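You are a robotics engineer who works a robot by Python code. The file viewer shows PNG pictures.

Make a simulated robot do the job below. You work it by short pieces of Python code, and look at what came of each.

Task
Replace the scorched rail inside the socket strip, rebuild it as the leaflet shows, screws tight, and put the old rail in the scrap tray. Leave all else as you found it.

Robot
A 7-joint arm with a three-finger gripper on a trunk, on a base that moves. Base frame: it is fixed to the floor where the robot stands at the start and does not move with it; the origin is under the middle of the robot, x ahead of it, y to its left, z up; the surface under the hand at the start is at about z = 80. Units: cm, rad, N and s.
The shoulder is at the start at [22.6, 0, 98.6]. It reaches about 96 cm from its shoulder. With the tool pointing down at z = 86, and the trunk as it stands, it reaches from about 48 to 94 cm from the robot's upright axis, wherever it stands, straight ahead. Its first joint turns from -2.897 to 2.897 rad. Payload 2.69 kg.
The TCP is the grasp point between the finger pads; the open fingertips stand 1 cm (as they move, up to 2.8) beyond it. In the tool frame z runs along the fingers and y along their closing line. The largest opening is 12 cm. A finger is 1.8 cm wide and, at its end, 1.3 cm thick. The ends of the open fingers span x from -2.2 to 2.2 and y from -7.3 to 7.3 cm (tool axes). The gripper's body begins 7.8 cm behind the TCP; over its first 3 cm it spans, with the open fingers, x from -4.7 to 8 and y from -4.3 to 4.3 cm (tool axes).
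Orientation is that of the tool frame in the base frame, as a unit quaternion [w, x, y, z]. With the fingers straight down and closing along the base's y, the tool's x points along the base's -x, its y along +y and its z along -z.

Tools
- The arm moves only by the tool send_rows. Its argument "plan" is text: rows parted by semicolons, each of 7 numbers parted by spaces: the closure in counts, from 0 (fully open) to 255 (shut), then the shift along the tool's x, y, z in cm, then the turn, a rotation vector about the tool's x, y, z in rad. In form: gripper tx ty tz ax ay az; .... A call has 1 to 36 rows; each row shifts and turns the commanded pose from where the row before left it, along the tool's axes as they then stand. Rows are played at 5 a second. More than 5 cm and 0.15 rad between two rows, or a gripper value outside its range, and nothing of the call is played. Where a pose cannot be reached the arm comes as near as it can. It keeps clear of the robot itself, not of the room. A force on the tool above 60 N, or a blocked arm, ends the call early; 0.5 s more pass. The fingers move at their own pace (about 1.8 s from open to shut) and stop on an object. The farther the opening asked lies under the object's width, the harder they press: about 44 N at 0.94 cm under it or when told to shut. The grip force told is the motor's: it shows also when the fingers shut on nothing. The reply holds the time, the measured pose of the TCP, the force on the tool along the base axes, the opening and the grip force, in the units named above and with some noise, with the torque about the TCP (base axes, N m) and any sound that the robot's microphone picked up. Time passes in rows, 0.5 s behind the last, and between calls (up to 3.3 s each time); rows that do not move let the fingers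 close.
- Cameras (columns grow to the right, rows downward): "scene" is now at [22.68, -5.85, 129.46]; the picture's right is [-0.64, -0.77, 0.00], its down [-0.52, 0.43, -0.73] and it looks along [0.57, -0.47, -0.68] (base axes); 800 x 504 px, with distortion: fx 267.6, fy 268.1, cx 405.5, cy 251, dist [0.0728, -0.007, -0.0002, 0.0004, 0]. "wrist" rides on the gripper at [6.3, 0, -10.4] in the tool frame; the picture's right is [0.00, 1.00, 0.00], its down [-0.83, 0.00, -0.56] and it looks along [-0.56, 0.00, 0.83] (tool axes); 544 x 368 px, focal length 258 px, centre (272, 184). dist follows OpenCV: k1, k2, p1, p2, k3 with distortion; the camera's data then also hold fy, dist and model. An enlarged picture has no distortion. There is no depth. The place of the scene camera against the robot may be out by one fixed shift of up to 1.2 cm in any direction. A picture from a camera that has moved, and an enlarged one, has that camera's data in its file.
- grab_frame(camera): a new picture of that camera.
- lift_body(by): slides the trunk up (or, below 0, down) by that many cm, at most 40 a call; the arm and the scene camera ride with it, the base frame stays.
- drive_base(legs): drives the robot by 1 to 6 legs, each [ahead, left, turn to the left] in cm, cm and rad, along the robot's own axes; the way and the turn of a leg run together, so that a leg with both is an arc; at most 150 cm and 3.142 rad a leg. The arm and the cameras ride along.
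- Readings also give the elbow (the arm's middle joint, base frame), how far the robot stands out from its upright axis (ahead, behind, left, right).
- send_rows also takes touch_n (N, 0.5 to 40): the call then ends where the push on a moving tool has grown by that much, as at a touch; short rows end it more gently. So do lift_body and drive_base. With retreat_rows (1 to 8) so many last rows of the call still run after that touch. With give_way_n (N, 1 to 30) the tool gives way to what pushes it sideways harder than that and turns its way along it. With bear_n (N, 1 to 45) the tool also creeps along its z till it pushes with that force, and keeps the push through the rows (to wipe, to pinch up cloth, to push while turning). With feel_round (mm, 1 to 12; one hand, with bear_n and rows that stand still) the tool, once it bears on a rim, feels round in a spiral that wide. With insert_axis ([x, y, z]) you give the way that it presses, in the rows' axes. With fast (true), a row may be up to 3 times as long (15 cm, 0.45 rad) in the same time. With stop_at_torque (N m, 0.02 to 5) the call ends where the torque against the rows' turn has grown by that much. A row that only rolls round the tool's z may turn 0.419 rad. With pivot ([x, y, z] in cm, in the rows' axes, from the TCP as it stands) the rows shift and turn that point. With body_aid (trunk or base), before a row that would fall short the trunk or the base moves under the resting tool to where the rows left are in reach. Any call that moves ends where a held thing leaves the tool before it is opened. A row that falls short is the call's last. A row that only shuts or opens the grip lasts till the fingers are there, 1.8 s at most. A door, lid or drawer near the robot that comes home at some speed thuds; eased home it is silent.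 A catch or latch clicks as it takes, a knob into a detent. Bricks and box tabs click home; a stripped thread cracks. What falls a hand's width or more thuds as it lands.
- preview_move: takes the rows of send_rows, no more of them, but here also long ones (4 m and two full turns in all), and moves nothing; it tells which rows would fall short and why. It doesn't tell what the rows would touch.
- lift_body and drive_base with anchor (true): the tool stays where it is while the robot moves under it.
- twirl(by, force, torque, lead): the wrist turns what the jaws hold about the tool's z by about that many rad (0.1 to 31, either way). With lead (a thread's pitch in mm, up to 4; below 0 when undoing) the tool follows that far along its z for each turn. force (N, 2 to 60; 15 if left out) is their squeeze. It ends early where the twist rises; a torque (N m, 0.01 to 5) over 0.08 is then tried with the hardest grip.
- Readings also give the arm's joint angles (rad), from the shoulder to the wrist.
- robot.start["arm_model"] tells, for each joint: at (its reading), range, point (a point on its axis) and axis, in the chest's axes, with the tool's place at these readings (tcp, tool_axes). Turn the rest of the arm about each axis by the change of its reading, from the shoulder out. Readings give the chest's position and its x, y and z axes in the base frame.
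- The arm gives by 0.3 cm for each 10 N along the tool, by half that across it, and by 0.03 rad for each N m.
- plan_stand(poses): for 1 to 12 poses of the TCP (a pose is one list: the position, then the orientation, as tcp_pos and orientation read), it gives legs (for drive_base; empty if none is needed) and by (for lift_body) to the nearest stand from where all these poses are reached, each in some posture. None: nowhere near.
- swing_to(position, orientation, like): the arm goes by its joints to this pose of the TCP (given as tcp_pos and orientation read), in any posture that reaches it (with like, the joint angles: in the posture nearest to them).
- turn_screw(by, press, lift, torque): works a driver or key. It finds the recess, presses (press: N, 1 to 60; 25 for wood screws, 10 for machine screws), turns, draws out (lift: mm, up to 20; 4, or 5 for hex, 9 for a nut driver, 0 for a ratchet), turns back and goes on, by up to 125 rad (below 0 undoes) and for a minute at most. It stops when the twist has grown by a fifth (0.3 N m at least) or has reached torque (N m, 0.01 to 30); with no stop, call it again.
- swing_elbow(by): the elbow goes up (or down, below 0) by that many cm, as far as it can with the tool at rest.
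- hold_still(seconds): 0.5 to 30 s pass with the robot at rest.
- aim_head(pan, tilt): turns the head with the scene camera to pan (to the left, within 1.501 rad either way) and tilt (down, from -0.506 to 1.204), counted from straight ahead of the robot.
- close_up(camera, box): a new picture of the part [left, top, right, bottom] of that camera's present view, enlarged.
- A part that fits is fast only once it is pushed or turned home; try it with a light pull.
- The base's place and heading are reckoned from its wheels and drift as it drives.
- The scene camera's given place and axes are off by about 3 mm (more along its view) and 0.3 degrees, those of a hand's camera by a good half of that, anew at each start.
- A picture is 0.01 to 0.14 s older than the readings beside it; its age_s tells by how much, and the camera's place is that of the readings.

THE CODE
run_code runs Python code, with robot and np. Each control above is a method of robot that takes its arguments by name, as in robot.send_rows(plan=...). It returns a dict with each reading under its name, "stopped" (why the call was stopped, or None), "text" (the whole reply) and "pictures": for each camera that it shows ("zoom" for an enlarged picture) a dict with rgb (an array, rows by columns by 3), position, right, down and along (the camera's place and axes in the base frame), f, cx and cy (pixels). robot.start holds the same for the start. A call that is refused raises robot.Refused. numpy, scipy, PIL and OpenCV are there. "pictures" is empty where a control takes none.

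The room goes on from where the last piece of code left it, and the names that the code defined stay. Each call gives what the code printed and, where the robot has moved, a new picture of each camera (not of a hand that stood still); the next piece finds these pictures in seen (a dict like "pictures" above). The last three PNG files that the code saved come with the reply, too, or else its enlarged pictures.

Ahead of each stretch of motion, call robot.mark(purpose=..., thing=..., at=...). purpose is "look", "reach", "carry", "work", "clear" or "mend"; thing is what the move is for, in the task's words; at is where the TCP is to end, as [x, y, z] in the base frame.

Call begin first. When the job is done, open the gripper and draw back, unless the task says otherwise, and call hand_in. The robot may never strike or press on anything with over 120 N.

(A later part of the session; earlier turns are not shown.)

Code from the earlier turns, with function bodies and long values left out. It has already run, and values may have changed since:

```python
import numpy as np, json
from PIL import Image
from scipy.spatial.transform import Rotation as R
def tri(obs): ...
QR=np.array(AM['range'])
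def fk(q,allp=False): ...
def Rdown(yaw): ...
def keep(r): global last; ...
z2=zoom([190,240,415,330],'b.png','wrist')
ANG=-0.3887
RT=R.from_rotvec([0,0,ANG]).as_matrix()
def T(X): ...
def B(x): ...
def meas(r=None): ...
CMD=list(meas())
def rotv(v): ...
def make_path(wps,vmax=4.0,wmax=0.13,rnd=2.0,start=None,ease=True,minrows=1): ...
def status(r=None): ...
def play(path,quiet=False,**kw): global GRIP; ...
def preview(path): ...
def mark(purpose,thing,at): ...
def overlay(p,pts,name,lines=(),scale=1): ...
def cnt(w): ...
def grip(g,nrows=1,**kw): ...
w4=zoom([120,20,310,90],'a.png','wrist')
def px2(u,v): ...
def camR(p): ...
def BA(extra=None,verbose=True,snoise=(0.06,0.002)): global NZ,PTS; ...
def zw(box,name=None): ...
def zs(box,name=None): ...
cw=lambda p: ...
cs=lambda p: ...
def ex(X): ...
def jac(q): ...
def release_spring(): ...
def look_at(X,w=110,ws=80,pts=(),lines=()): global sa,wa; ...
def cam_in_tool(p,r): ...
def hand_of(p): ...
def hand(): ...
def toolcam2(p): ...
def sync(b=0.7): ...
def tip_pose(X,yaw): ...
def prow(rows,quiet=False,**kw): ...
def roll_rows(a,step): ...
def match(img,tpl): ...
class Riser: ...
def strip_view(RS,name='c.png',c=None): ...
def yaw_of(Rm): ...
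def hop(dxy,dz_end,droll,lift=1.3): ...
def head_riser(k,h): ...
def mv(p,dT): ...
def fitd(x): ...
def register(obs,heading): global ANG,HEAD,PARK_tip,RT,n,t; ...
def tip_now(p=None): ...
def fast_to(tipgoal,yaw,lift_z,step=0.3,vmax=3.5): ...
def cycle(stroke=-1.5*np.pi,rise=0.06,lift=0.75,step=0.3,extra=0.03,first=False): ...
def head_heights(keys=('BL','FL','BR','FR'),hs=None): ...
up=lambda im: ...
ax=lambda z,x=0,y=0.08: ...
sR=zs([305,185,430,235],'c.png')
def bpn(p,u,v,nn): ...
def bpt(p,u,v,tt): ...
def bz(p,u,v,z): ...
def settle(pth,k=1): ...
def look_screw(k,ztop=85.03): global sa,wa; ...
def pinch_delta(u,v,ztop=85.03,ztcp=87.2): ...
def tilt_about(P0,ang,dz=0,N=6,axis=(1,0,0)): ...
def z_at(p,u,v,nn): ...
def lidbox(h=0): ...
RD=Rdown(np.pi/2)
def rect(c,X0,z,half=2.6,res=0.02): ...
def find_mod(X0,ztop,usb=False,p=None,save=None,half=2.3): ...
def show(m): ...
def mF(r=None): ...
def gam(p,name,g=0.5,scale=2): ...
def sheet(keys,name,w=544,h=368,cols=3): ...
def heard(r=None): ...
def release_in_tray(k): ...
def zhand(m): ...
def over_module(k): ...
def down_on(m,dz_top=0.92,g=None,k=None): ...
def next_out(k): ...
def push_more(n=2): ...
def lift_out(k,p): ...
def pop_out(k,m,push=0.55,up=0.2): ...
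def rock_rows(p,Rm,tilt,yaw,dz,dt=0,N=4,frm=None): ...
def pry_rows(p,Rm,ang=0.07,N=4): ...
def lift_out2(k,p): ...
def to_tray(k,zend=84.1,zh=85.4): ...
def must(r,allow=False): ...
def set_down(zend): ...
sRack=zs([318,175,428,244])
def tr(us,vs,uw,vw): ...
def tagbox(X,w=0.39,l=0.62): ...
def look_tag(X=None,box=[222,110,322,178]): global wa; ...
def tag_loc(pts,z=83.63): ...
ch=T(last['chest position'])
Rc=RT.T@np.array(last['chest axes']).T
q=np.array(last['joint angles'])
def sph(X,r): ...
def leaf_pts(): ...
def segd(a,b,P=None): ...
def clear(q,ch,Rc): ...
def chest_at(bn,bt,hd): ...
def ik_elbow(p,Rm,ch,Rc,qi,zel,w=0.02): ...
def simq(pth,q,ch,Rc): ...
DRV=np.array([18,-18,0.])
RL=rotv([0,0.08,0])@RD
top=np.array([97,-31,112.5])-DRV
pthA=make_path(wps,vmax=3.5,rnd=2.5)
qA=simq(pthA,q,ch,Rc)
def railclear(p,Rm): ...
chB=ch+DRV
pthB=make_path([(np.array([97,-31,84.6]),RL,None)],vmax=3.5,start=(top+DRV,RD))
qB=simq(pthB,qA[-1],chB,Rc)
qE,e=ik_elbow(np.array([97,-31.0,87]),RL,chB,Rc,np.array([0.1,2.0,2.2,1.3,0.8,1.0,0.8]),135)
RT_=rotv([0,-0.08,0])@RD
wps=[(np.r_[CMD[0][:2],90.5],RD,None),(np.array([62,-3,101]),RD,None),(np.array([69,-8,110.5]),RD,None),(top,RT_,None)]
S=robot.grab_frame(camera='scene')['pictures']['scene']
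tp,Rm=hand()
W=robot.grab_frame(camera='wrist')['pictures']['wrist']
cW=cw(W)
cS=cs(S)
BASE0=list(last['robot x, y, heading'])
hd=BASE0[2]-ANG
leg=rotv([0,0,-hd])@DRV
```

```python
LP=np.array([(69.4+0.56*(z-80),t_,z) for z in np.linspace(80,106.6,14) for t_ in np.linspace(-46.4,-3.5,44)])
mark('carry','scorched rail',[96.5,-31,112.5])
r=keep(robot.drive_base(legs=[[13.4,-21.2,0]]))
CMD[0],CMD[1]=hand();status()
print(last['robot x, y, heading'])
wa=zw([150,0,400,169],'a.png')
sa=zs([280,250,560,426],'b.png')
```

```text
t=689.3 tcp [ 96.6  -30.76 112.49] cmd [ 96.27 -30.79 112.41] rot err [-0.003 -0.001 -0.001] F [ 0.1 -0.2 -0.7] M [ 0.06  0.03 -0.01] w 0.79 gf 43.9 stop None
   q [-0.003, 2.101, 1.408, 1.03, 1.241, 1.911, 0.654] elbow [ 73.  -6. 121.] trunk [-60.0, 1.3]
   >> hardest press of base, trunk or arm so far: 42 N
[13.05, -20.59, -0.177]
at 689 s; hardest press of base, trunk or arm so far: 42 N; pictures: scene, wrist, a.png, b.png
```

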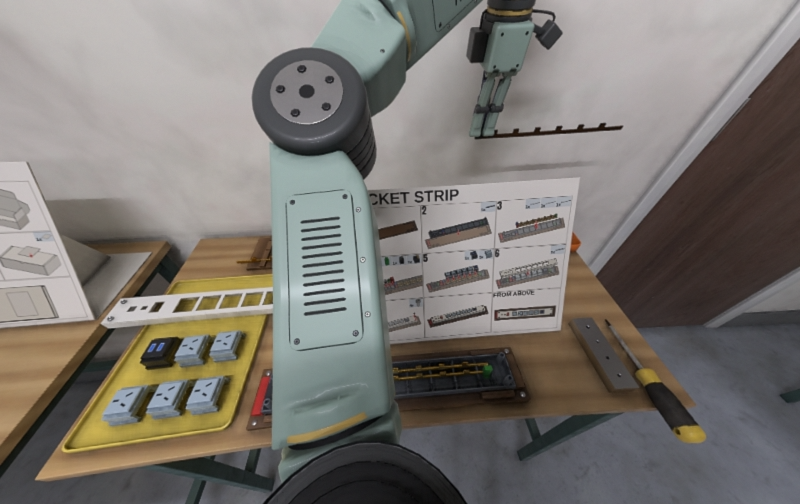

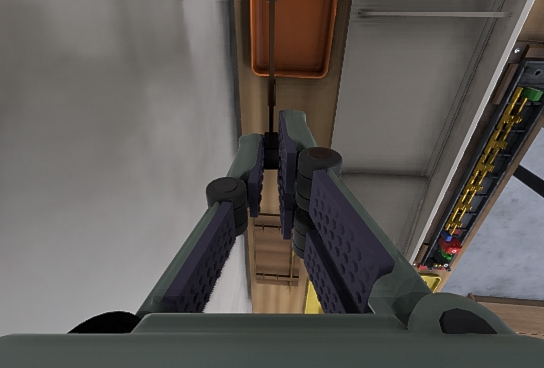

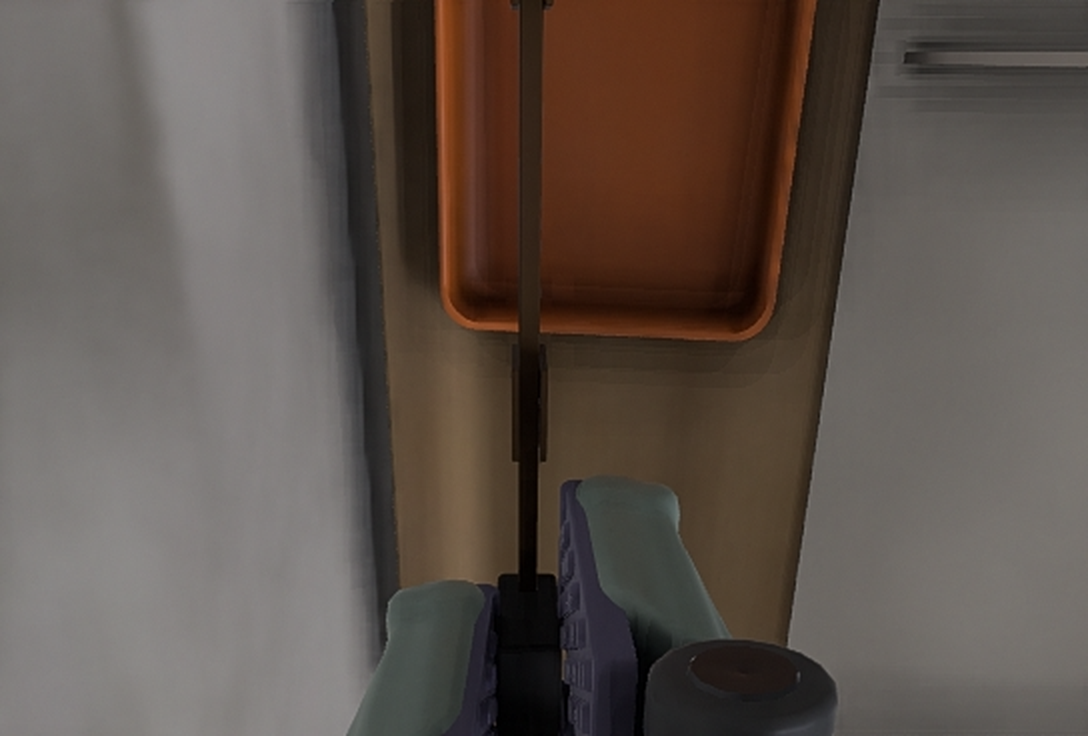

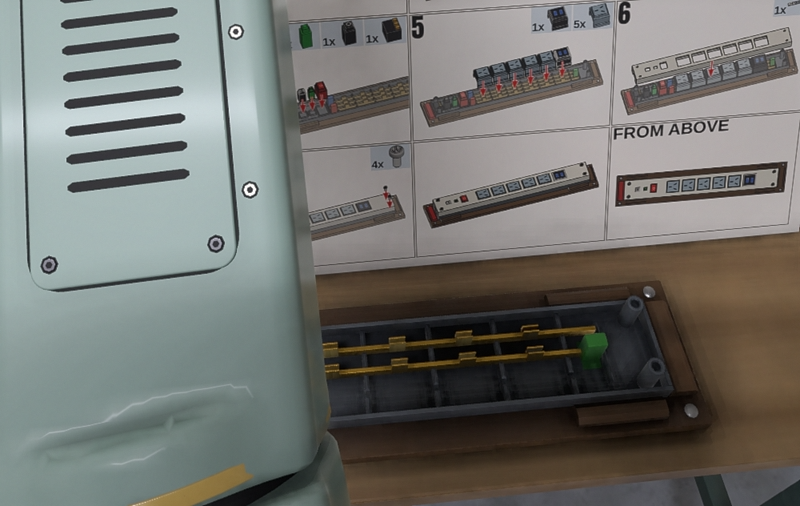

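```python
print('rivets',bz(cs(sa),649,293,PTS['rivBR'][2])-PTS['rivBR'],bz(cs(sa),691,410,PTS['rivFR'][2])-PTS['rivFR'])
c_=cw(wa)
for z in (82.8,83.1):print(z,[bz(c_,*px2(u,v),z)[:2].round(2) for u,v in ((436,5),(442,290),(490,331),(730,341),(777,295),(816,5))])
print('foot',bz(c_,*px2(878,5),80.2),bz(c_,*px2(790,630),80.2),'table back',bz(c_,*px2(368,5),80))
c4=cw(w4);print('tray right end (old picture)',bpn(c4,*px2(988,268),91.0),bpn(c4,*px2(955,212),99.5),'label',bpn(c4,*px2(370,340),90.3), 'front bottom',bz(c4,*px2(700,392),80))
S=robot.grab_frame(camera='scene')['pictures']['scene'];print('leaflet top right',bz(cs(S),580,177.5,106.45))
chB=T(last['chest position']);RcB=RT.T@np.array(last['chest axes']).T;qn=np.array(last['joint angles'])
```

```text
rivets [-0.056 -0.053  0.   ] [ 0.061 -0.075  0.   ]
82.8 [array([101.42, -38.26]), array([101.55, -30.55]), array([ 99.96, -29.31]), array([ 91.92, -29.16]), array([ 90.56, -30.61]), array([ 90.42, -38.3 ])]
83.1 [array([101.38, -38.25]), array([101.5, -30.6]), array([ 99.93, -29.36]), array([ 91.95, -29.22]), array([ 90.59, -30.66]), array([ 90.46, -38.29])]
foot [ 88.236 -38.376  80.2  ] [ 88.133 -17.598  80.2  ] table back [104.008 -38.33   80.   ]
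tray right end (old picture) [ 91.    -60.54   82.987] [ 99.5   -60.622  83.113] label [ 90.3   -44.74   81.614] front bottom [ 91.433 -52.938  80.   ]
leaflet top right [ 84.235 -45.529 106.45 ]
at 689 s; hardest press of base, trunk or arm so far: 42 N; pictures: none, as the robot has not moved
```

```python
pS=np.array([96.3,-31.1,89.0]);RS=rotv([0,0.04,0])@RD
qE,e=ik_elbow(pS,RS,chB,RcB,np.array([0.1,2.0,2.2,1.3,0.8,1.0,0.8]),135);print(qE.round(2),e)
for s_ in np.linspace(0,1,7):
    qq=qn*(1-s_)+qE*s_;a,b=fk(qq);p=RcB@a+chB;Rm=RcB@b;cl,P=clear(qq,chB,RcB)
    print('J',p.round(1),(p+Rm@[28.3,0,3.95]).round(1),P[3].round(0),P[5].round(1),cl)
def quat(Rm):
    x,y,z,w=R.from_matrix(RT@Rm).as_quat();return [float(w),float(x),float(y),float(z)]
qE[1]=min(qE[1],2.13)
mark('carry','scorched rail',[96.3,-31.2,85.9])
r=keep(robot.swing_to(position=[float(x) for x in B(pS)],orientation=quat(RS),like=[float(x) for x in qE]))
CMD[0],CMD[1]=pS.copy(),RS.copy();status()
print(clear(np.array(last['joint angles']),T(last['chest position']),RcB)[0])
wa=zw([150,0,400,169],'a.png');print(hand())
```

```text
[-0.    2.15  2.09  1.36  0.83  1.3   0.7 ] 0.0005155143841548693
J [ 96.5 -30.8 112.6] [ 96.9 -59.1 108.6] [ 73.  -6. 121.] [ 94.5 -30.8 136. ] [12.1 13.7 12.8 16.9]
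J [ 96.9 -32.2 109. ] [ 96.5 -60.4 104.9] [ 73.  -6. 121.] [ 95.  -32.3 132.5] [12.  13.7 10.5 14.2]
J [ 97.1 -33.  105.2] [ 96.1 -61.2 100.9] [ 73.  -6. 121.] [ 95.5 -33.2 128.7] [12.  13.3  8.6 11.8]
J [ 97.1 -33.3 101.2] [ 95.8 -61.6  96.9] [ 73.  -6. 121.] [ 96.1 -33.6 124.7] [11.9 12.2  7.5 10. ]
J [ 97.  -33.1  97.1] [ 95.7 -61.4  92.9] [ 73.  -6. 121.] [ 96.6 -33.3 120.7] [11.8 10.5  7.3  9.2]
J [ 96.7 -32.4  93. ] [ 95.8 -60.6  88.9] [ 73.  -6. 121.] [ 97.  -32.5 116.6] [11.8  8.3  7.4  9.3]
J [ 96.3 -31.1  89. ] [ 96.1 -59.4  85. ] [ 73.  -6. 121.] [ 97.2 -31.1 112.5] [11.8  6.1  7.5 10.3]
t=690.8 tcp [ 96.34 -31.15  89.04] cmd [ 96.3 -31.1  89. ] rot err [-0.004 -0.003  0.003] F [ 0.2 -0.8 -0.4] M [0.11 0.03 0.03] w 0.79 gf 44.0 stop None
   q [-0.052, 2.075, 1.951, 1.361, 0.953, 1.372, 0.642] elbow [ 74.  -4. 118.] trunk [-60.0, 1.3]
   >> hardest press of base, trunk or arm so far: 42 N
[ 9.4  5.2  7.5 10.4]
(array([ 96.309, -31.288,  88.871]), array([[ 0.001, -0.999, -0.037],
       [-1.   , -0.001, -0.004],
       [ 0.004,  0.037, -0.999]]))
at 691 s; hardest press of base, trunk or arm so far: 42 N; pictures: scene, wrist, a.png
```

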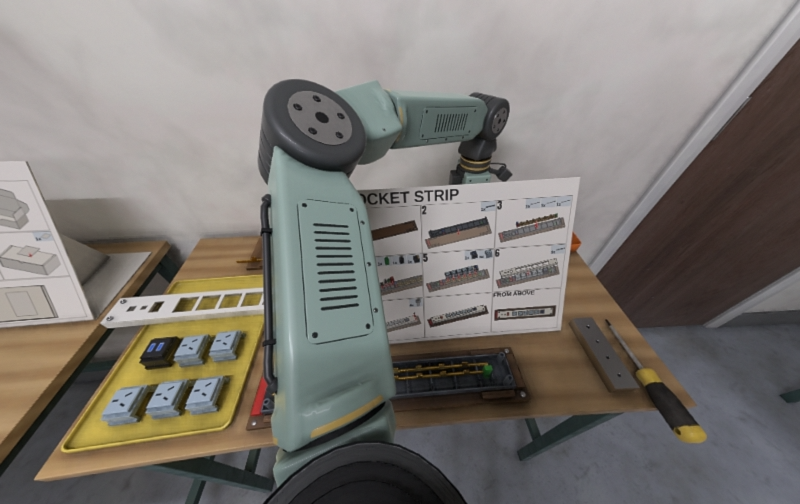

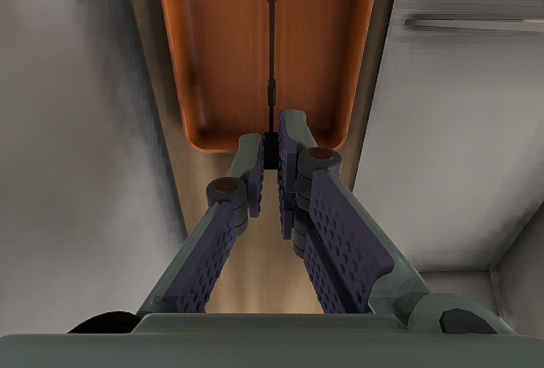

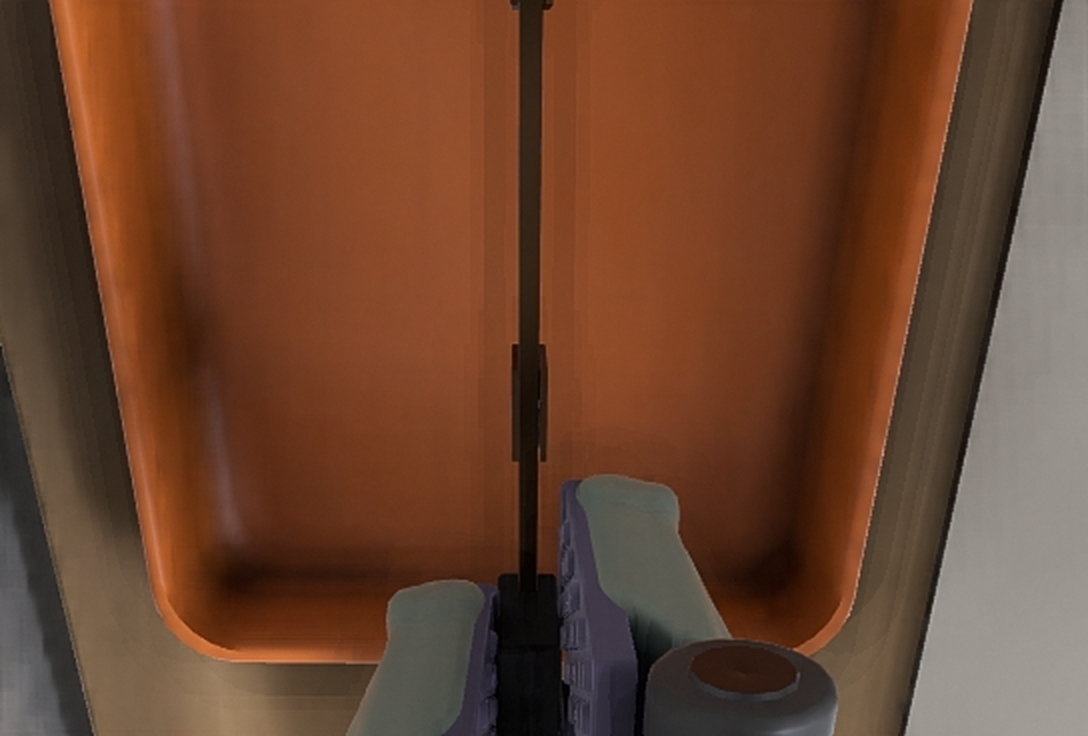

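```python
c_=cw(wa);rim=bz(c_,*px2(300,663),83.0);tp,Rm=hand_of(wa);print('rim',rim,'floor corner',bz(c_,*px2(300,583),80.25),'hand',tp)
dt=(rim[1]-1.95)-tp[1];print(dt)
pD=CMD[0]+[0,dt,-3.05];RDn=rotv([0.055,0,0])@RS
must(play(settle(make_path([(pD,RDn,None)],vmax=0.7,wmax=0.02),2),touch_n=4))
print(mF(),clear(np.array(last['joint angles']),T(last['chest position']),RcB)[0])
wa=zw([150,0,400,169],'a.png');print(hand()[0]);sa=zs([545,215,605,253],'b.png')
```

```text
rim [ 99.678 -29.554  83.   ] floor corner [100.02  -29.777  80.25 ] hand [ 96.309 -31.288  88.871]
-0.21594053551596915
t=693.0 tcp [ 96.34 -31.26  85.95] cmd [ 96.3  -31.32  85.95] rot err [-0.006 -0.006  0.001] F [ 1.1  0.  -1. ] M [0.09 0.05 0.  ] w 0.79 gf 44.5 stop None
   q [-0.051, 1.937, 1.847, 1.36, 1.145, 1.459, 0.559] elbow [ 76.  -4. 114.] trunk [-60.0, 1.3]
   >> mean force: [0.0, 0.14, -0.84] | joints allow a turn about the tool's z of: [2.443, -3.665] | hardest press of base, trunk or arm so far: 42 N
[-0.053  0.129 -0.84 ] [ 5.2  1.9  7.5 11.9]
[ 96.144 -31.181  85.914]
at 693 s; hardest press of base, trunk or arm so far: 42 N; pictures: scene, wrist, a.png, b.png
```

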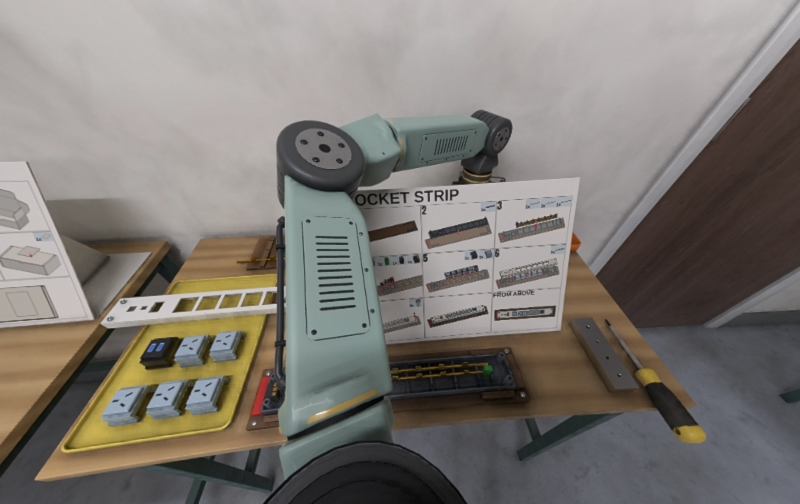

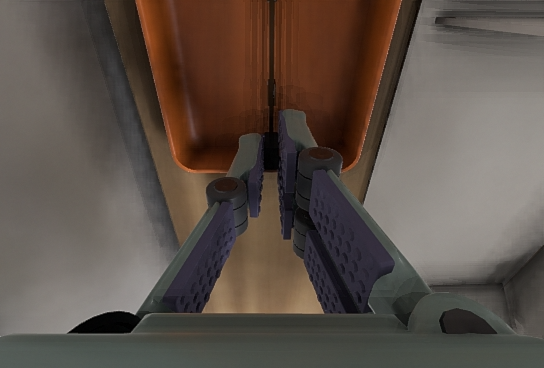

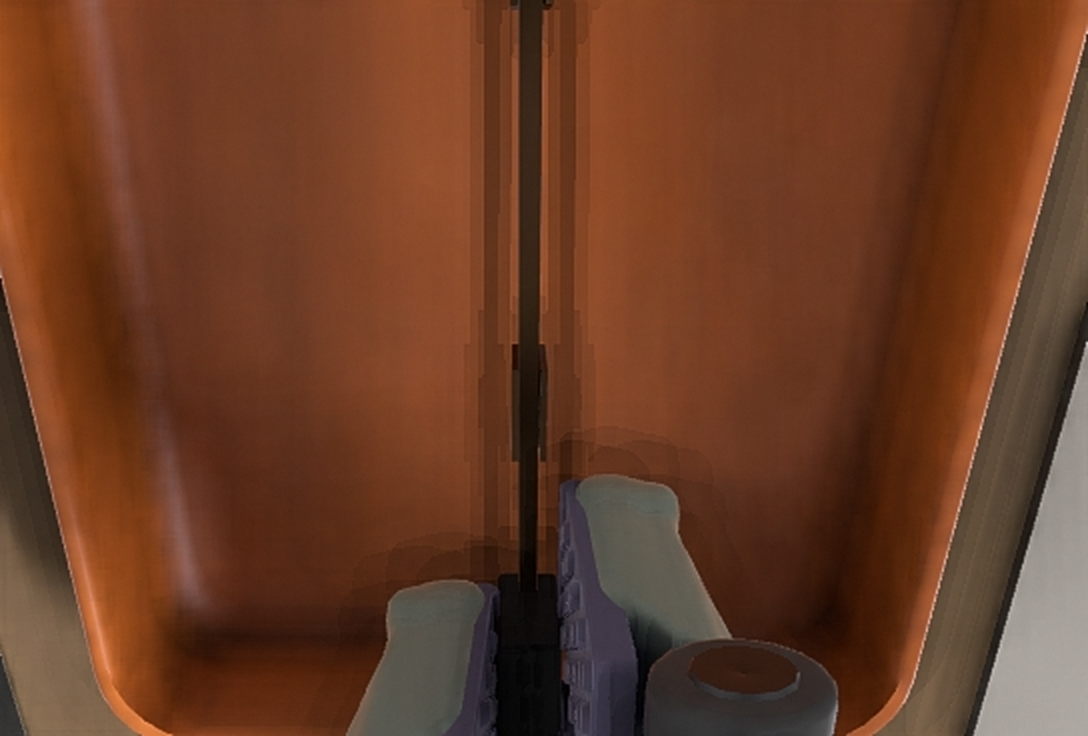

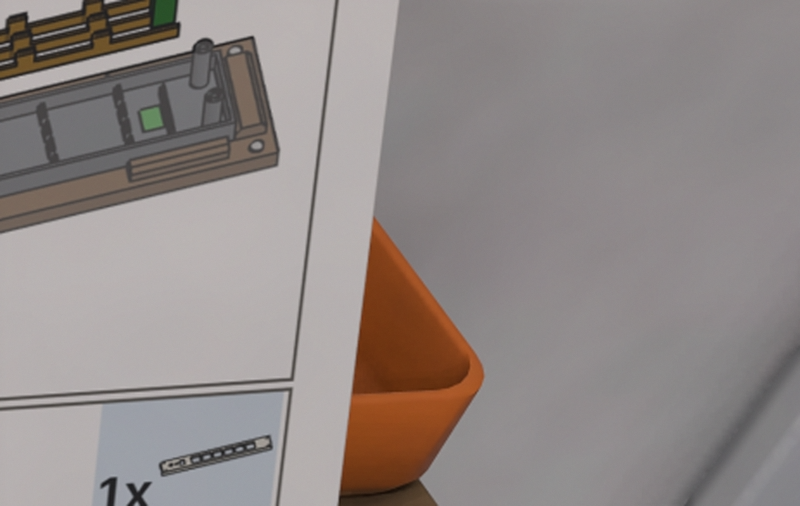

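```python
mark('clear','scorched rail',[95.5,-30,96])
grip(cnt(2.6),1)
print(clear(np.array(last['joint angles']),T(last['chest position']),RcB)[0])
wa=zw([150,0,400,169],'a.png')
qn=np.array(last['joint angles'])
pU=np.array([95,-29,97.0])
qE,e=ik_elbow(pU,RD,chB,RcB,qn,118,w=0.1);print(qE.round(2),e)
for s_ in np.linspace(0,1,6):
    qq=qn*(1-s_)+qE*s_;a,b=fk(qq);p=RcB@a+chB;Rm=RcB@b;cl,P=clear(qq,chB,RcB)
    print('J',p.round(1),P[3].round(0),P[5].round(1),cl)
c1=cs(sRack);Image.fromarray(sRack['rgb']).save('b.png')
```

```text
t=693.9 tcp [ 96.34 -31.26  85.96] cmd [ 96.3  -31.32  85.95] rot err [-0.006 -0.006  0.001] F [-0.4  0.3  0.3] M [-0.01  0.01 -0.01] w 2.6 gf 0.2 stop None
   q [-0.051, 1.937, 1.847, 1.36, 1.145, 1.459, 0.559] elbow [ 76.  -4. 114.] trunk [-60.0, 1.3]
   >> mean force: [0.0, -0.08, 0.01] | joints allow a turn about the tool's z of: [2.443, -3.665] | hardest press of base, trunk or arm so far: 42 N
[ 5.2  1.9  7.5 11.9]
[-0.18  2.02  1.62  1.4   1.11  1.6   0.56] 7.460698725481052e-14
J [ 96.3 -31.2  86. ] [ 75.  -4. 114.] [ 97.2 -32.4 109.5] [ 5.3  2.   7.6 11.9]
J [ 96.2 -30.8  88.2] [ 75.  -3. 115.] [ 96.9 -31.7 111.8] [ 6.1  3.3  7.3 10.6]
J [ 96.  -30.4  90.5] [ 75.  -2. 116.] [ 96.6 -31.1 114. ] [6.9 4.6 6.9 9.5]
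J [ 95.7 -30.   92.7] [ 74.  -2. 117.] [ 96.2 -30.4 116.2] [7.8 5.9 6.5 8.8]
J [ 95.4 -29.5  94.8] [ 74.  -1. 117.] [ 95.6 -29.7 118.4] [8.8 7.2 6.  8.2]
J [ 95. -29.  97.] [ 73.  -0. 118.] [ 95.  -29.  120.5] [9.8 8.6 5.5 7.7]
at 694 s; hardest press of base, trunk or arm so far: 42 N; pictures: scene, wrist, a.png, b.png
```

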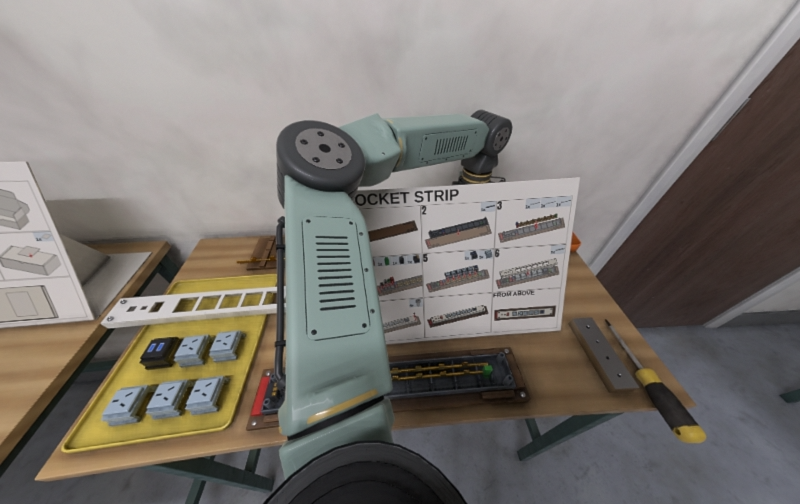

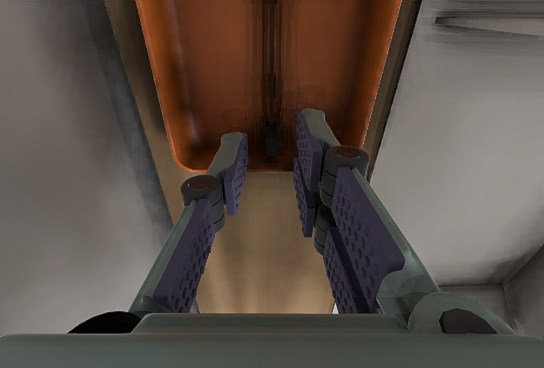

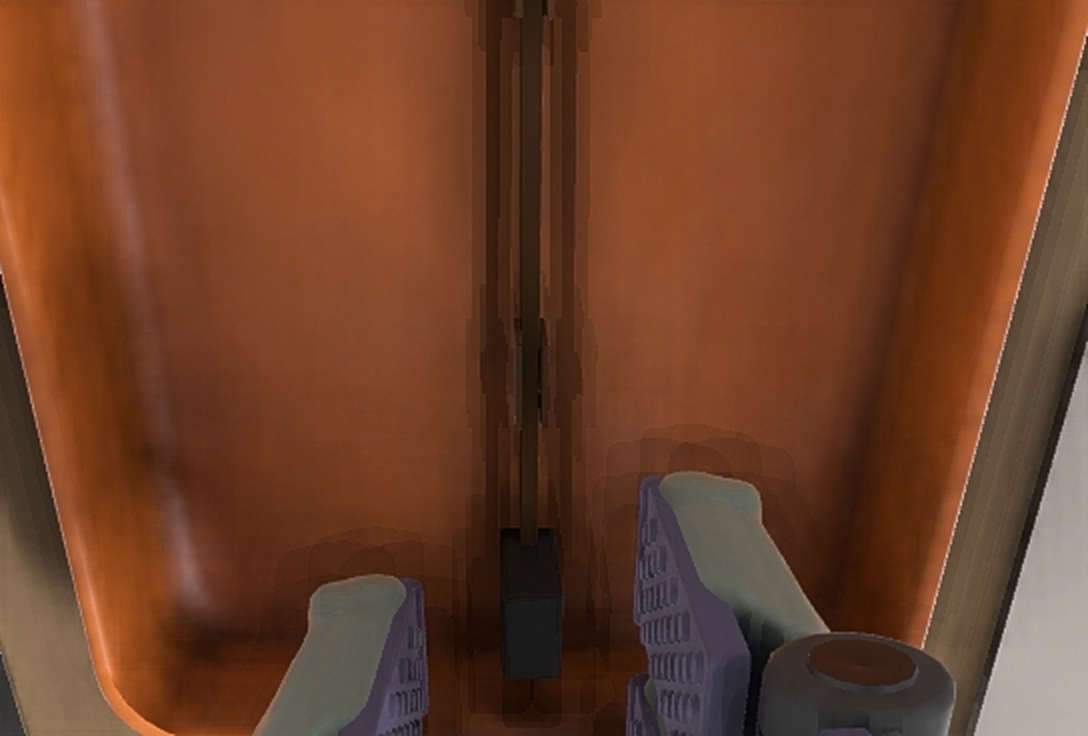

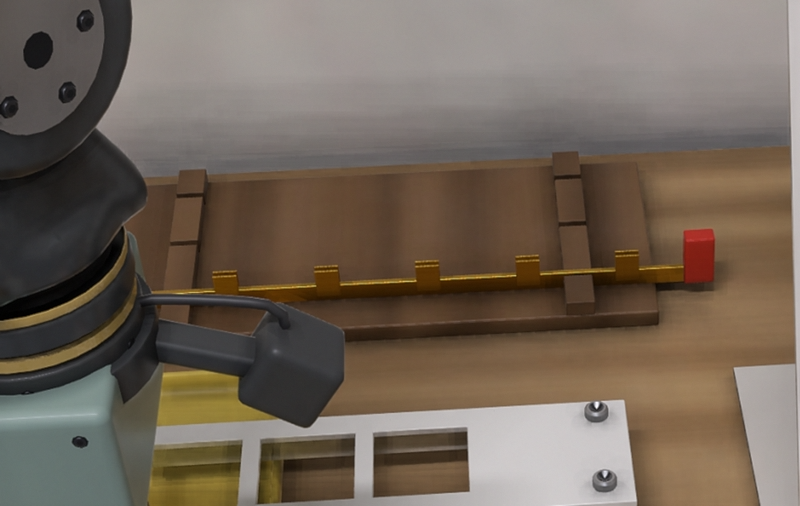

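```python
for z in (83.0,83.3,83.6):print(z,bz(c1,699,234.5,z).round(2),'far end',bz(cs(sR),100,283,z-1.55).round(2))
Xt,e=tri([(c1,699,234.5),(cw(z2),31,214-0)]) if False else (None,None)
R3=Rdown(1.5*np.pi)
NT=np.array([92.9,-2.2,83.3])
def campos(p,Rm):return p+Rm@[11.5,0,-13]
wps=[(np.array([95.6,-30.5,94]),RD,cnt(2.4)),(np.array([92,-25,101]),Rdown(2.0),None),(np.array([91.3,-14,102]),Rdown(3.14),None),(np.array([92.5,-4,100]),Rdown(4.2),None),(np.r_[NT[:2],95],R3,None),(np.r_[NT[:2],88.3],R3,None)]
pth=make_path(wps,vmax=3.5,wmax=0.14,rnd=2);print(len(pth))
qs=simq(pth,qn,chB,RcB)
for (p,Rm,g),qq in list(zip(pth,qs))[::2]+[(pth[-1],qs[-1])]:
    cl,P=clear(qq,chB,RcB);print(p.round(1),'%.2f'%yaw_of(Rm),qq.round(2),P[3].round(0),cl,'cam n %.1f'%campos(p,Rm)[0])
for zz in (88.3,84.9):
    qq=simq([(np.r_[NT[:2],zz],R3,0)],qs[-1],chB,RcB)[0];print(zz,qq.round(2),clear(qq,chB,RcB)[0])
preview(pth)
```

```text
83.0 [93.67 -2.52 83.  ] far end [93.69 25.8  81.45]
83.3 [93.27 -2.47 83.3 ] far end [93.29 25.68 81.75]
83.6 [92.87 -2.42 83.6 ] far end [92.9  25.57 82.05]
28
[ 96.2 -31.2  87.5] 1.57 [-0.06  1.96  1.83  1.37  1.13  1.47  0.56] [ 75.  -4. 115.] [ 6.   3.   7.3 10.9] cam n 96.6
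[ 95.5 -30.3  93.9] 1.59 [-0.13  2.05  1.74  1.4   1.07  1.5   0.56] [ 73.  -2. 118.] [9.6 7.4 6.  8.4] cam n 95.7
[ 93.2 -26.8  98.7] 1.86 [-0.26  2.16  1.69  1.49  0.97  1.52  0.32] [ 70.   1. 122.] [14.9 11.6  3.7  8. ] cam n 96.5
[ 91.9 -23.7 101.1] 2.14 [-0.37  2.17  1.6   1.54  0.97  1.57  0.05] [ 69.   4. 123.] [17.2 13.3  2.8  9.1] cam n 98.1
[ 91.7 -20.9 101.4] 2.42 [-0.44  2.17  1.57  1.57  0.97  1.57 -0.19] [ 67.   6. 123.] [18.6 13.5  2.7 10.2] cam n 100.4
[ 91.6 -18.2 101.6] 2.70 [-0.51  2.17  1.55  1.59  0.97  1.58 -0.43] [ 66.   8. 123.] [20.1 13.7  2.6 11.1] cam n 102.0
[ 91.4 -15.5 101.9] 2.98 [-0.58  2.17  1.53  1.61  0.97  1.58 -0.67] [ 65.   9. 123.] [21.5 13.9  2.5 11.5] cam n 102.7
[ 91.4 -12.9 101.8] -3.02 [-0.64  2.17  1.53  1.62  0.97  1.58 -0.9 ] [ 64.  10. 123.] [22.8 13.8  2.5 11.5] cam n 102.9
[ 91.8 -10.2 101.2] -2.74 [-0.69  2.17  1.54  1.62  0.97  1.57 -1.13] [ 63.  12. 123.] [23.8 13.4  2.6 11.2] cam n 102.3
[ 92.1  -7.6 100.7] -2.46 [-0.73  2.17  1.56  1.61  0.97  1.55 -1.35] [ 62.  12. 123.] [24.6 13.1  2.8 10.5] cam n 101.0
[ 92.4  -4.9 100.2] -2.18 [-0.77  2.17  1.58  1.6   0.97  1.54 -1.57] [ 61.  13. 123.] [25.3 12.9  3.   9.9] cam n 99.0
[92.6 -3.4 98.2] -1.90 [-0.79  2.17  1.63  1.62  0.97  1.49 -1.81] [ 61.  14. 123.] [25.5 11.5  3.1  9.2] cam n 96.4
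[92.9 -2.4 95.4] -1.62 [-0.79  2.17  1.7   1.64  0.97  1.42 -2.07] [ 61.  14. 122.] [25.5  9.5  3.4  8.6] cam n 93.4
[92.9 -2.2 89.5] -1.57 [-0.78  2.12  1.79  1.7   1.04  1.32 -2.16] [ 62.  15. 120.] [24.5  5.   3.5 10.2] cam n 92.9
[92.9 -2.2 88.3] -1.57 [-0.77  2.1   1.8   1.71  1.06  1.3  -2.16] [ 62.  15. 120.] [24.2  4.2  3.5 10.7] cam n 92.9
88.3 [-0.77  2.1   1.8   1.71  1.06  1.3  -2.16] [24.2  4.2  3.5 10.7]
84.9 [-0.76  2.06  1.85  1.73  1.11  1.25 -2.19] [23.4  2.3  3.5 12.1]
every row is in reach
at 694 s; hardest press of base, trunk or arm so far: 42 N; pictures: scene, wrist
```

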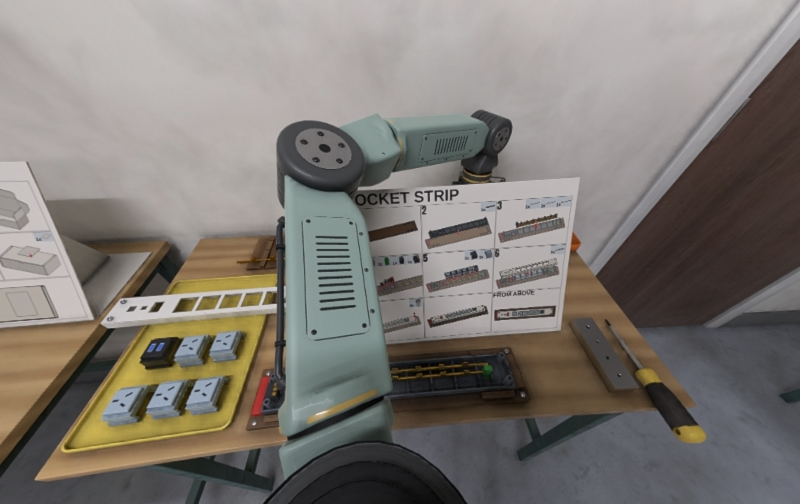

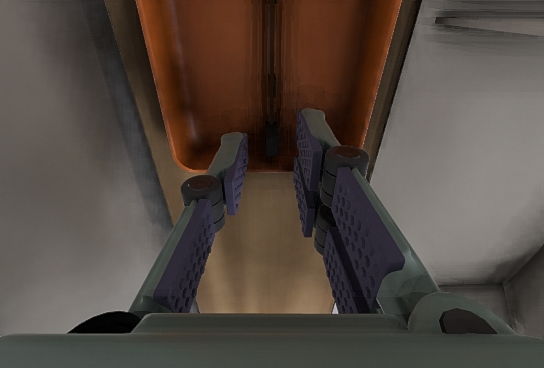

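```python
NT=np.array([93.25,-2.45,83.3])
for ze in (106,110,114,118):
    qq,e=ik_elbow(np.r_[NT[:2],84.85],R3,chB,RcB,qs[-1],ze,w=0.1);print(ze,clear(qq,chB,RcB)[0])
mark('reach','new rail',np.r_[NT[:2],84.85])
wps=[(np.array([95.6,-30.5,94]),RD,cnt(2.4)),(np.array([92.3,-25,100.5]),Rdown(2.0),None),(np.array([91.4,-14,101.5]),Rdown(3.14),None),(np.array([92.7,-4,100]),Rdown(4.2),None),(np.r_[NT[:2],95],R3,None),(np.r_[NT[:2],89.0],R3,None)]
must(play(settle(make_path(wps,vmax=3.5,wmax=0.14,rnd=2))))
print(clear(np.array(last['joint angles']),T(last['chest position']),RcB)[0])
look_tag(box=[212,90,332,171]);wN=zw([172,0,372,135]);gam(wN,'b.png',0.7)
```

```text
106 [20.   2.1  3.8 12.3]
110 [21.3  2.2  3.8 12.3]
114 [22.3  2.3  3.8 12.3]
118 [23.1  2.3  3.8 12.3]
t=699.9 tcp [93.17 -2.51 89.02] cmd [93.25 -2.45 89.  ] rot err [-0.003  0.002 -0.   ] F [ 0.6  0.  -0.6] M [ 0.01 -0.02 -0.01] w 2.34 gf 0.1 stop None
   q [-0.794, 1.857, 1.56, 1.695, 1.283, 1.545, -2.26] elbow [ 63.  18. 112.] trunk [-60.0, 1.3]
   >> joints allow a turn about the tool's z of: [5.236, -0.873] | hardest press of base, trunk or arm so far: 42 N
[22.1  4.1  3.7 10.5]
hand [92.95 -2.6  89.04]
at 700 s; hardest press of base, trunk or arm so far: 42 N; pictures: scene, wrist, a.png, b.png
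```

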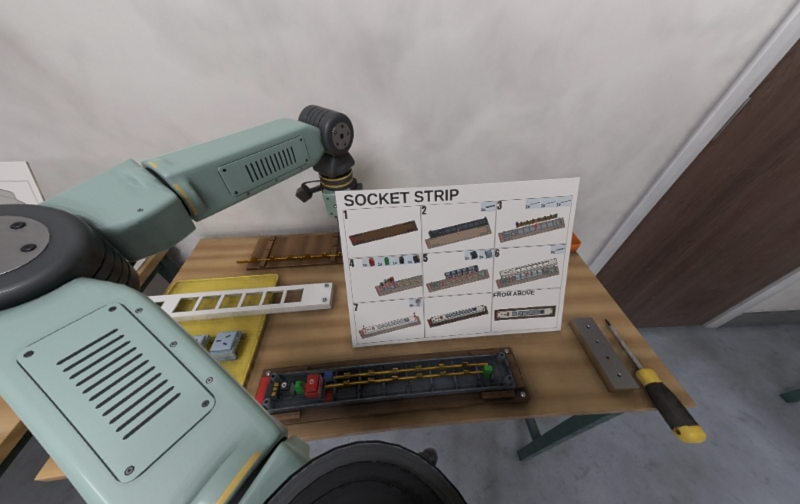

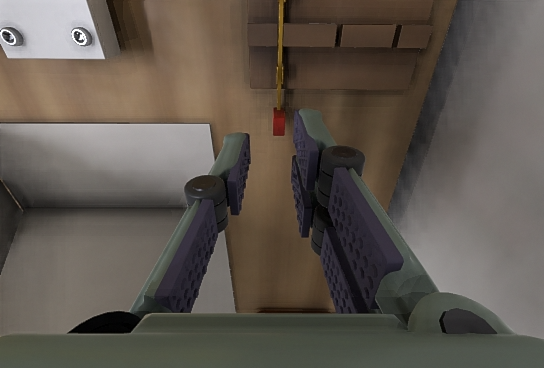

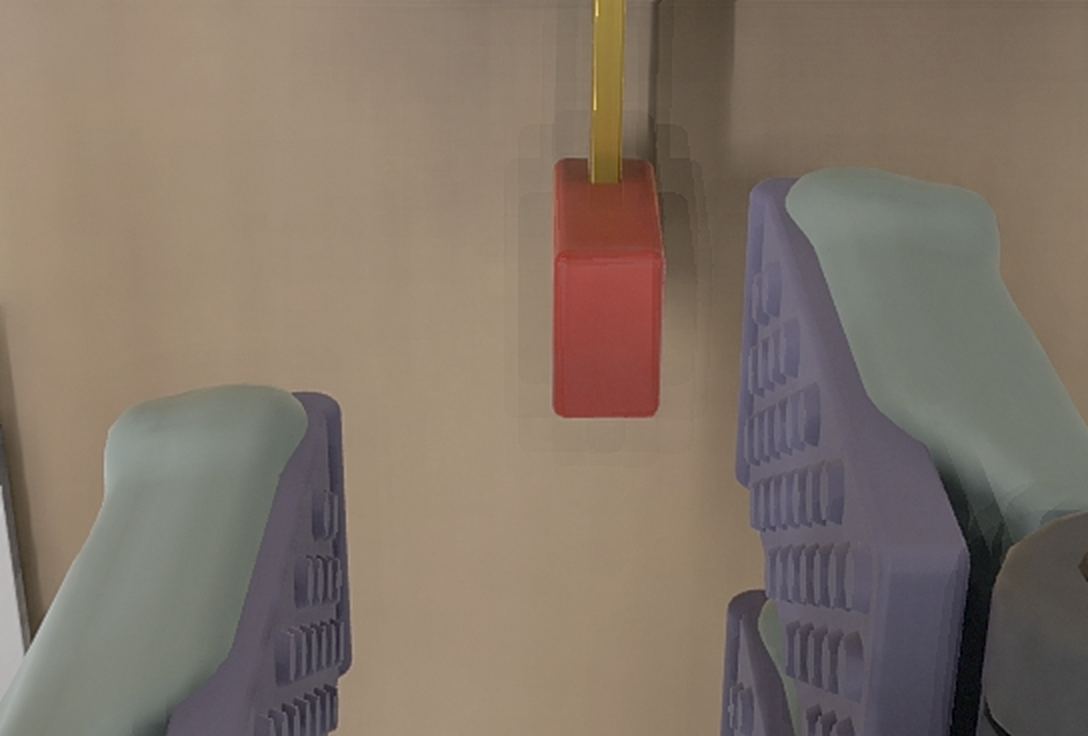

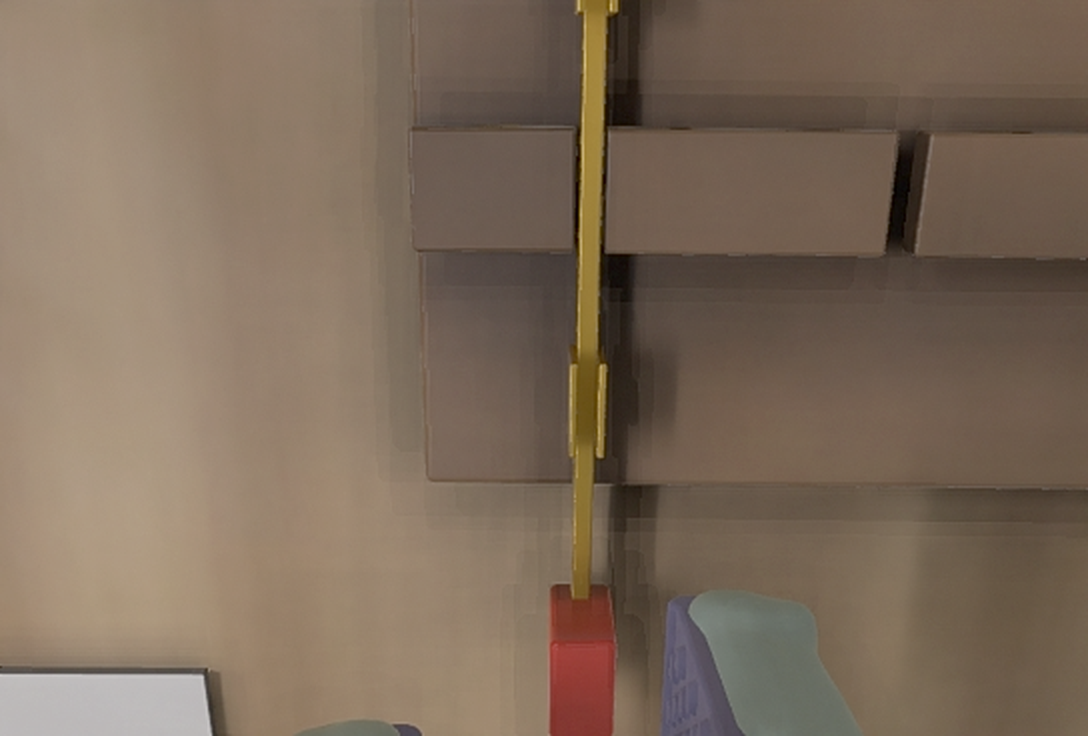

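```python
pts4=[(555,252),(663,253),(659,417),(553,417)]
for z in (83.0,83.3,83.6):X,tp,Rm=tag_loc(pts4,z)
Xt,e=tri([(cw(wa),*px2(607.5,336)),(cs(sRack),699,234.5)]);print('tri',T(Xt),e)
zt=T(Xt)[2]
a_=bz(cw(wN),*px2(595,20),zt-1.55);b_=bz(cw(wN),*px2(581,595),zt-1.55);ya=np.arctan2(-(a_-b_)[0],(a_-b_)[1]);print('rail yaw',ya,a_,b_,'hand yaw',yaw_of(Rm)+np.pi/2)
X,tp,Rm=tag_loc(pts4,zt)
d=X-tp+[-0.06,0,0];d[2]=zt+1.95-0.5*(tp[2]+meas()[0][2]);print(d)
must(play(settle(make_path([(CMD[0]+d,None,cnt(1.9))],vmax=0.9)),touch_n=5))
print(clear(np.array(last['joint angles']),T(last['chest position']),RcB)[0])
look_tag(box=[222,115,322,183])
```

```text
tag [93.5  -2.65 83.  ] size [0.78 1.27] in tool [-0.02  0.57  6.04]
tag [93.49 -2.53 83.3 ] size [0.77 1.25] in tool [0.1  0.57 5.74]
tag [93.49 -2.41 83.6 ] size [0.75 1.22] in tool [0.22 0.56 5.44]
tri [93.492 -2.537 83.155] [array([-0.4, -2.8]), array([ 0.9, -0.4])]
rail yaw -0.005319691678438288 [93.533  4.137 81.605] [93.5   -1.901 81.605] hand yaw 0.0007271673474036344
tag [93.5  -2.58 83.16] size [0.77 1.26] in tool [0.04 0.57 5.88]
[ 0.491  0.017 -3.924]
t=702.0 tcp [93.73 -2.37 85.06] cmd [93.74 -2.43 85.08] rot err [-0.003  0.002 -0.   ] F [-0.1 -0.6  0. ] M [-0.01  0.01  0.02] w 1.92 gf 0.0 stop None
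   q [-0.778, 1.796, 1.613, 1.698, 1.347, 1.503, -2.267] elbow [ 64.  18. 110.] trunk [-60.0, 1.3]
   >> joints allow a turn about the tool's z of: [5.236, -0.873] | hardest press of base, trunk or arm so far: 42 N
[21.1  2.5  4.3 12.6]
hand [93.55 -2.55 84.92]
at 702 s; hardest press of base, trunk or arm so far: 42 N; pictures: scene, wrist, a.png
```

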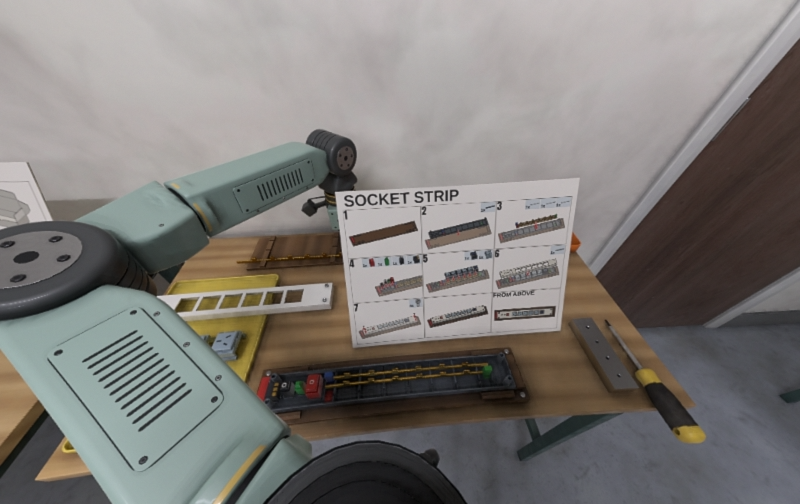

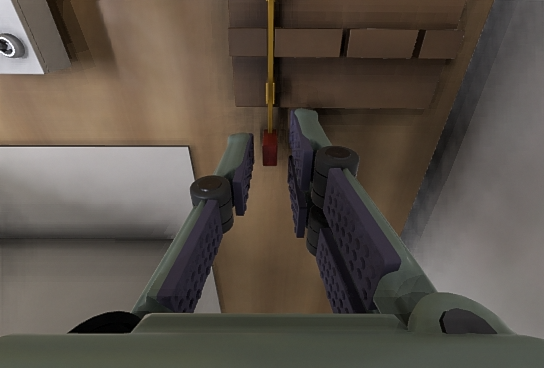

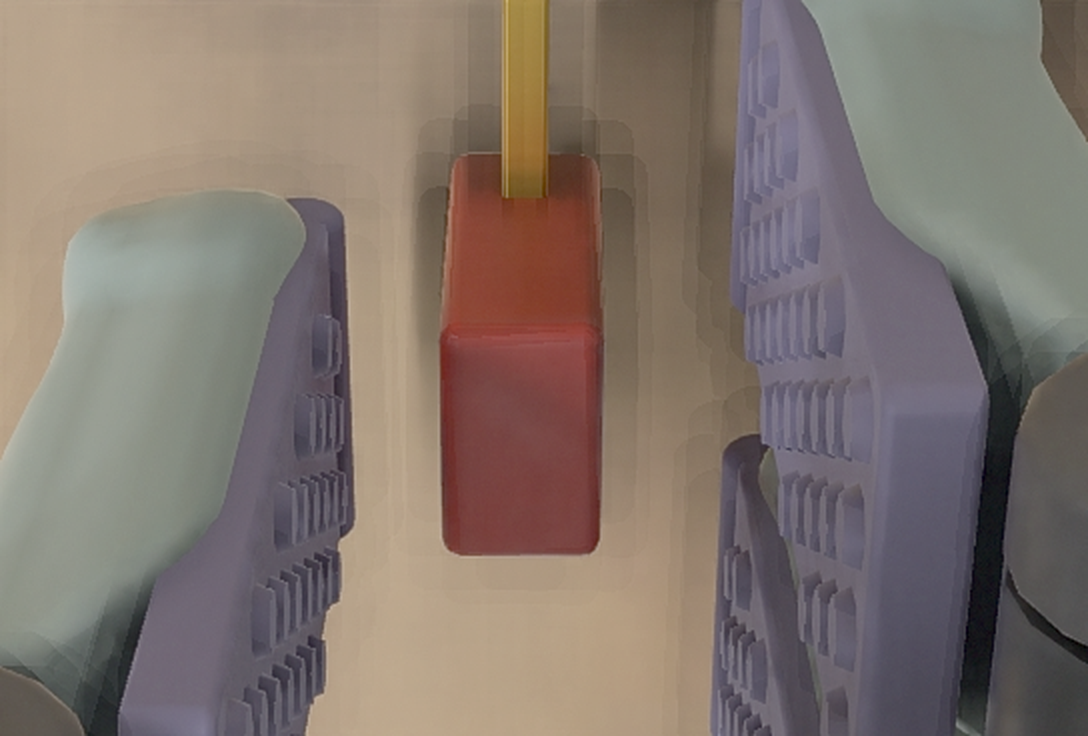

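```python
X,tp,Rm=tag_loc([(441,330),(603,330),(599,554),(443,554)],83.1)
p=CMD[0]+[-0.08,0,-0.17]
must(play([(p,CMD[1],cnt(1.4)),(p,CMD[1],255),(p,CMD[1],255)]))
look_tag(box=[222,115,322,183]);W_newgrip=wa
mark('carry','new rail',[60.7,0,85.3])
must(play(settle(make_path([(p+[0,0,1.2],None,None)],vmax=0.4,ease=False),1),touch_n=4))
wb=zw([212,0,332,130]);gam(wb,'b.png',0.7);sa=zs([235,215,355,291],'c.png')
```

```text
tag [93.54 -2.55 83.1 ] size [0.78 1.24] in tool [ 0.01 -0.01  1.82]
t=703.1 tcp [93.75 -2.49 84.82] cmd [93.66 -2.43 84.91] rot err [-0.003  0.002 -0.   ] F [-0.5 -0.   0.5] M [-0.01 -0.    0.01] w 0.8 gf 43.8 stop None
   q [-0.782, 1.794, 1.614, 1.703, 1.351, 1.499, -2.269] elbow [ 64.  18. 110.] trunk [-60.0, 1.3]
   >> mean force: [0.02, -0.13, 0.44] | joints allow a turn about the tool's z of: [5.236, -0.873] | hardest press of base, trunk or arm so far: 42 N
hand [93.43 -2.45 84.69]
t=704.3 tcp [93.6  -2.53 86.07] cmd [93.66 -2.43 86.11] rot err [-0.001  0.003 -0.   ] F [ 0.5 -0.1 -1. ] M [-0.08 -0.02  0.  ] w 0.8 gf 44.0 stop None
   q [-0.782, 1.81, 1.599, 1.698, 1.333, 1.515, -2.267] elbow [ 64.  18. 111.] trunk [-60.0, 1.3]
   >> joints allow a turn about the tool's z of: [5.236, -0.873] | hardest press of base, trunk or arm so far: 42 N
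at 704 s; hardest press of base, trunk or arm so far: 42 N; pictures: scene, wrist, a.png, b.png, c.png
```

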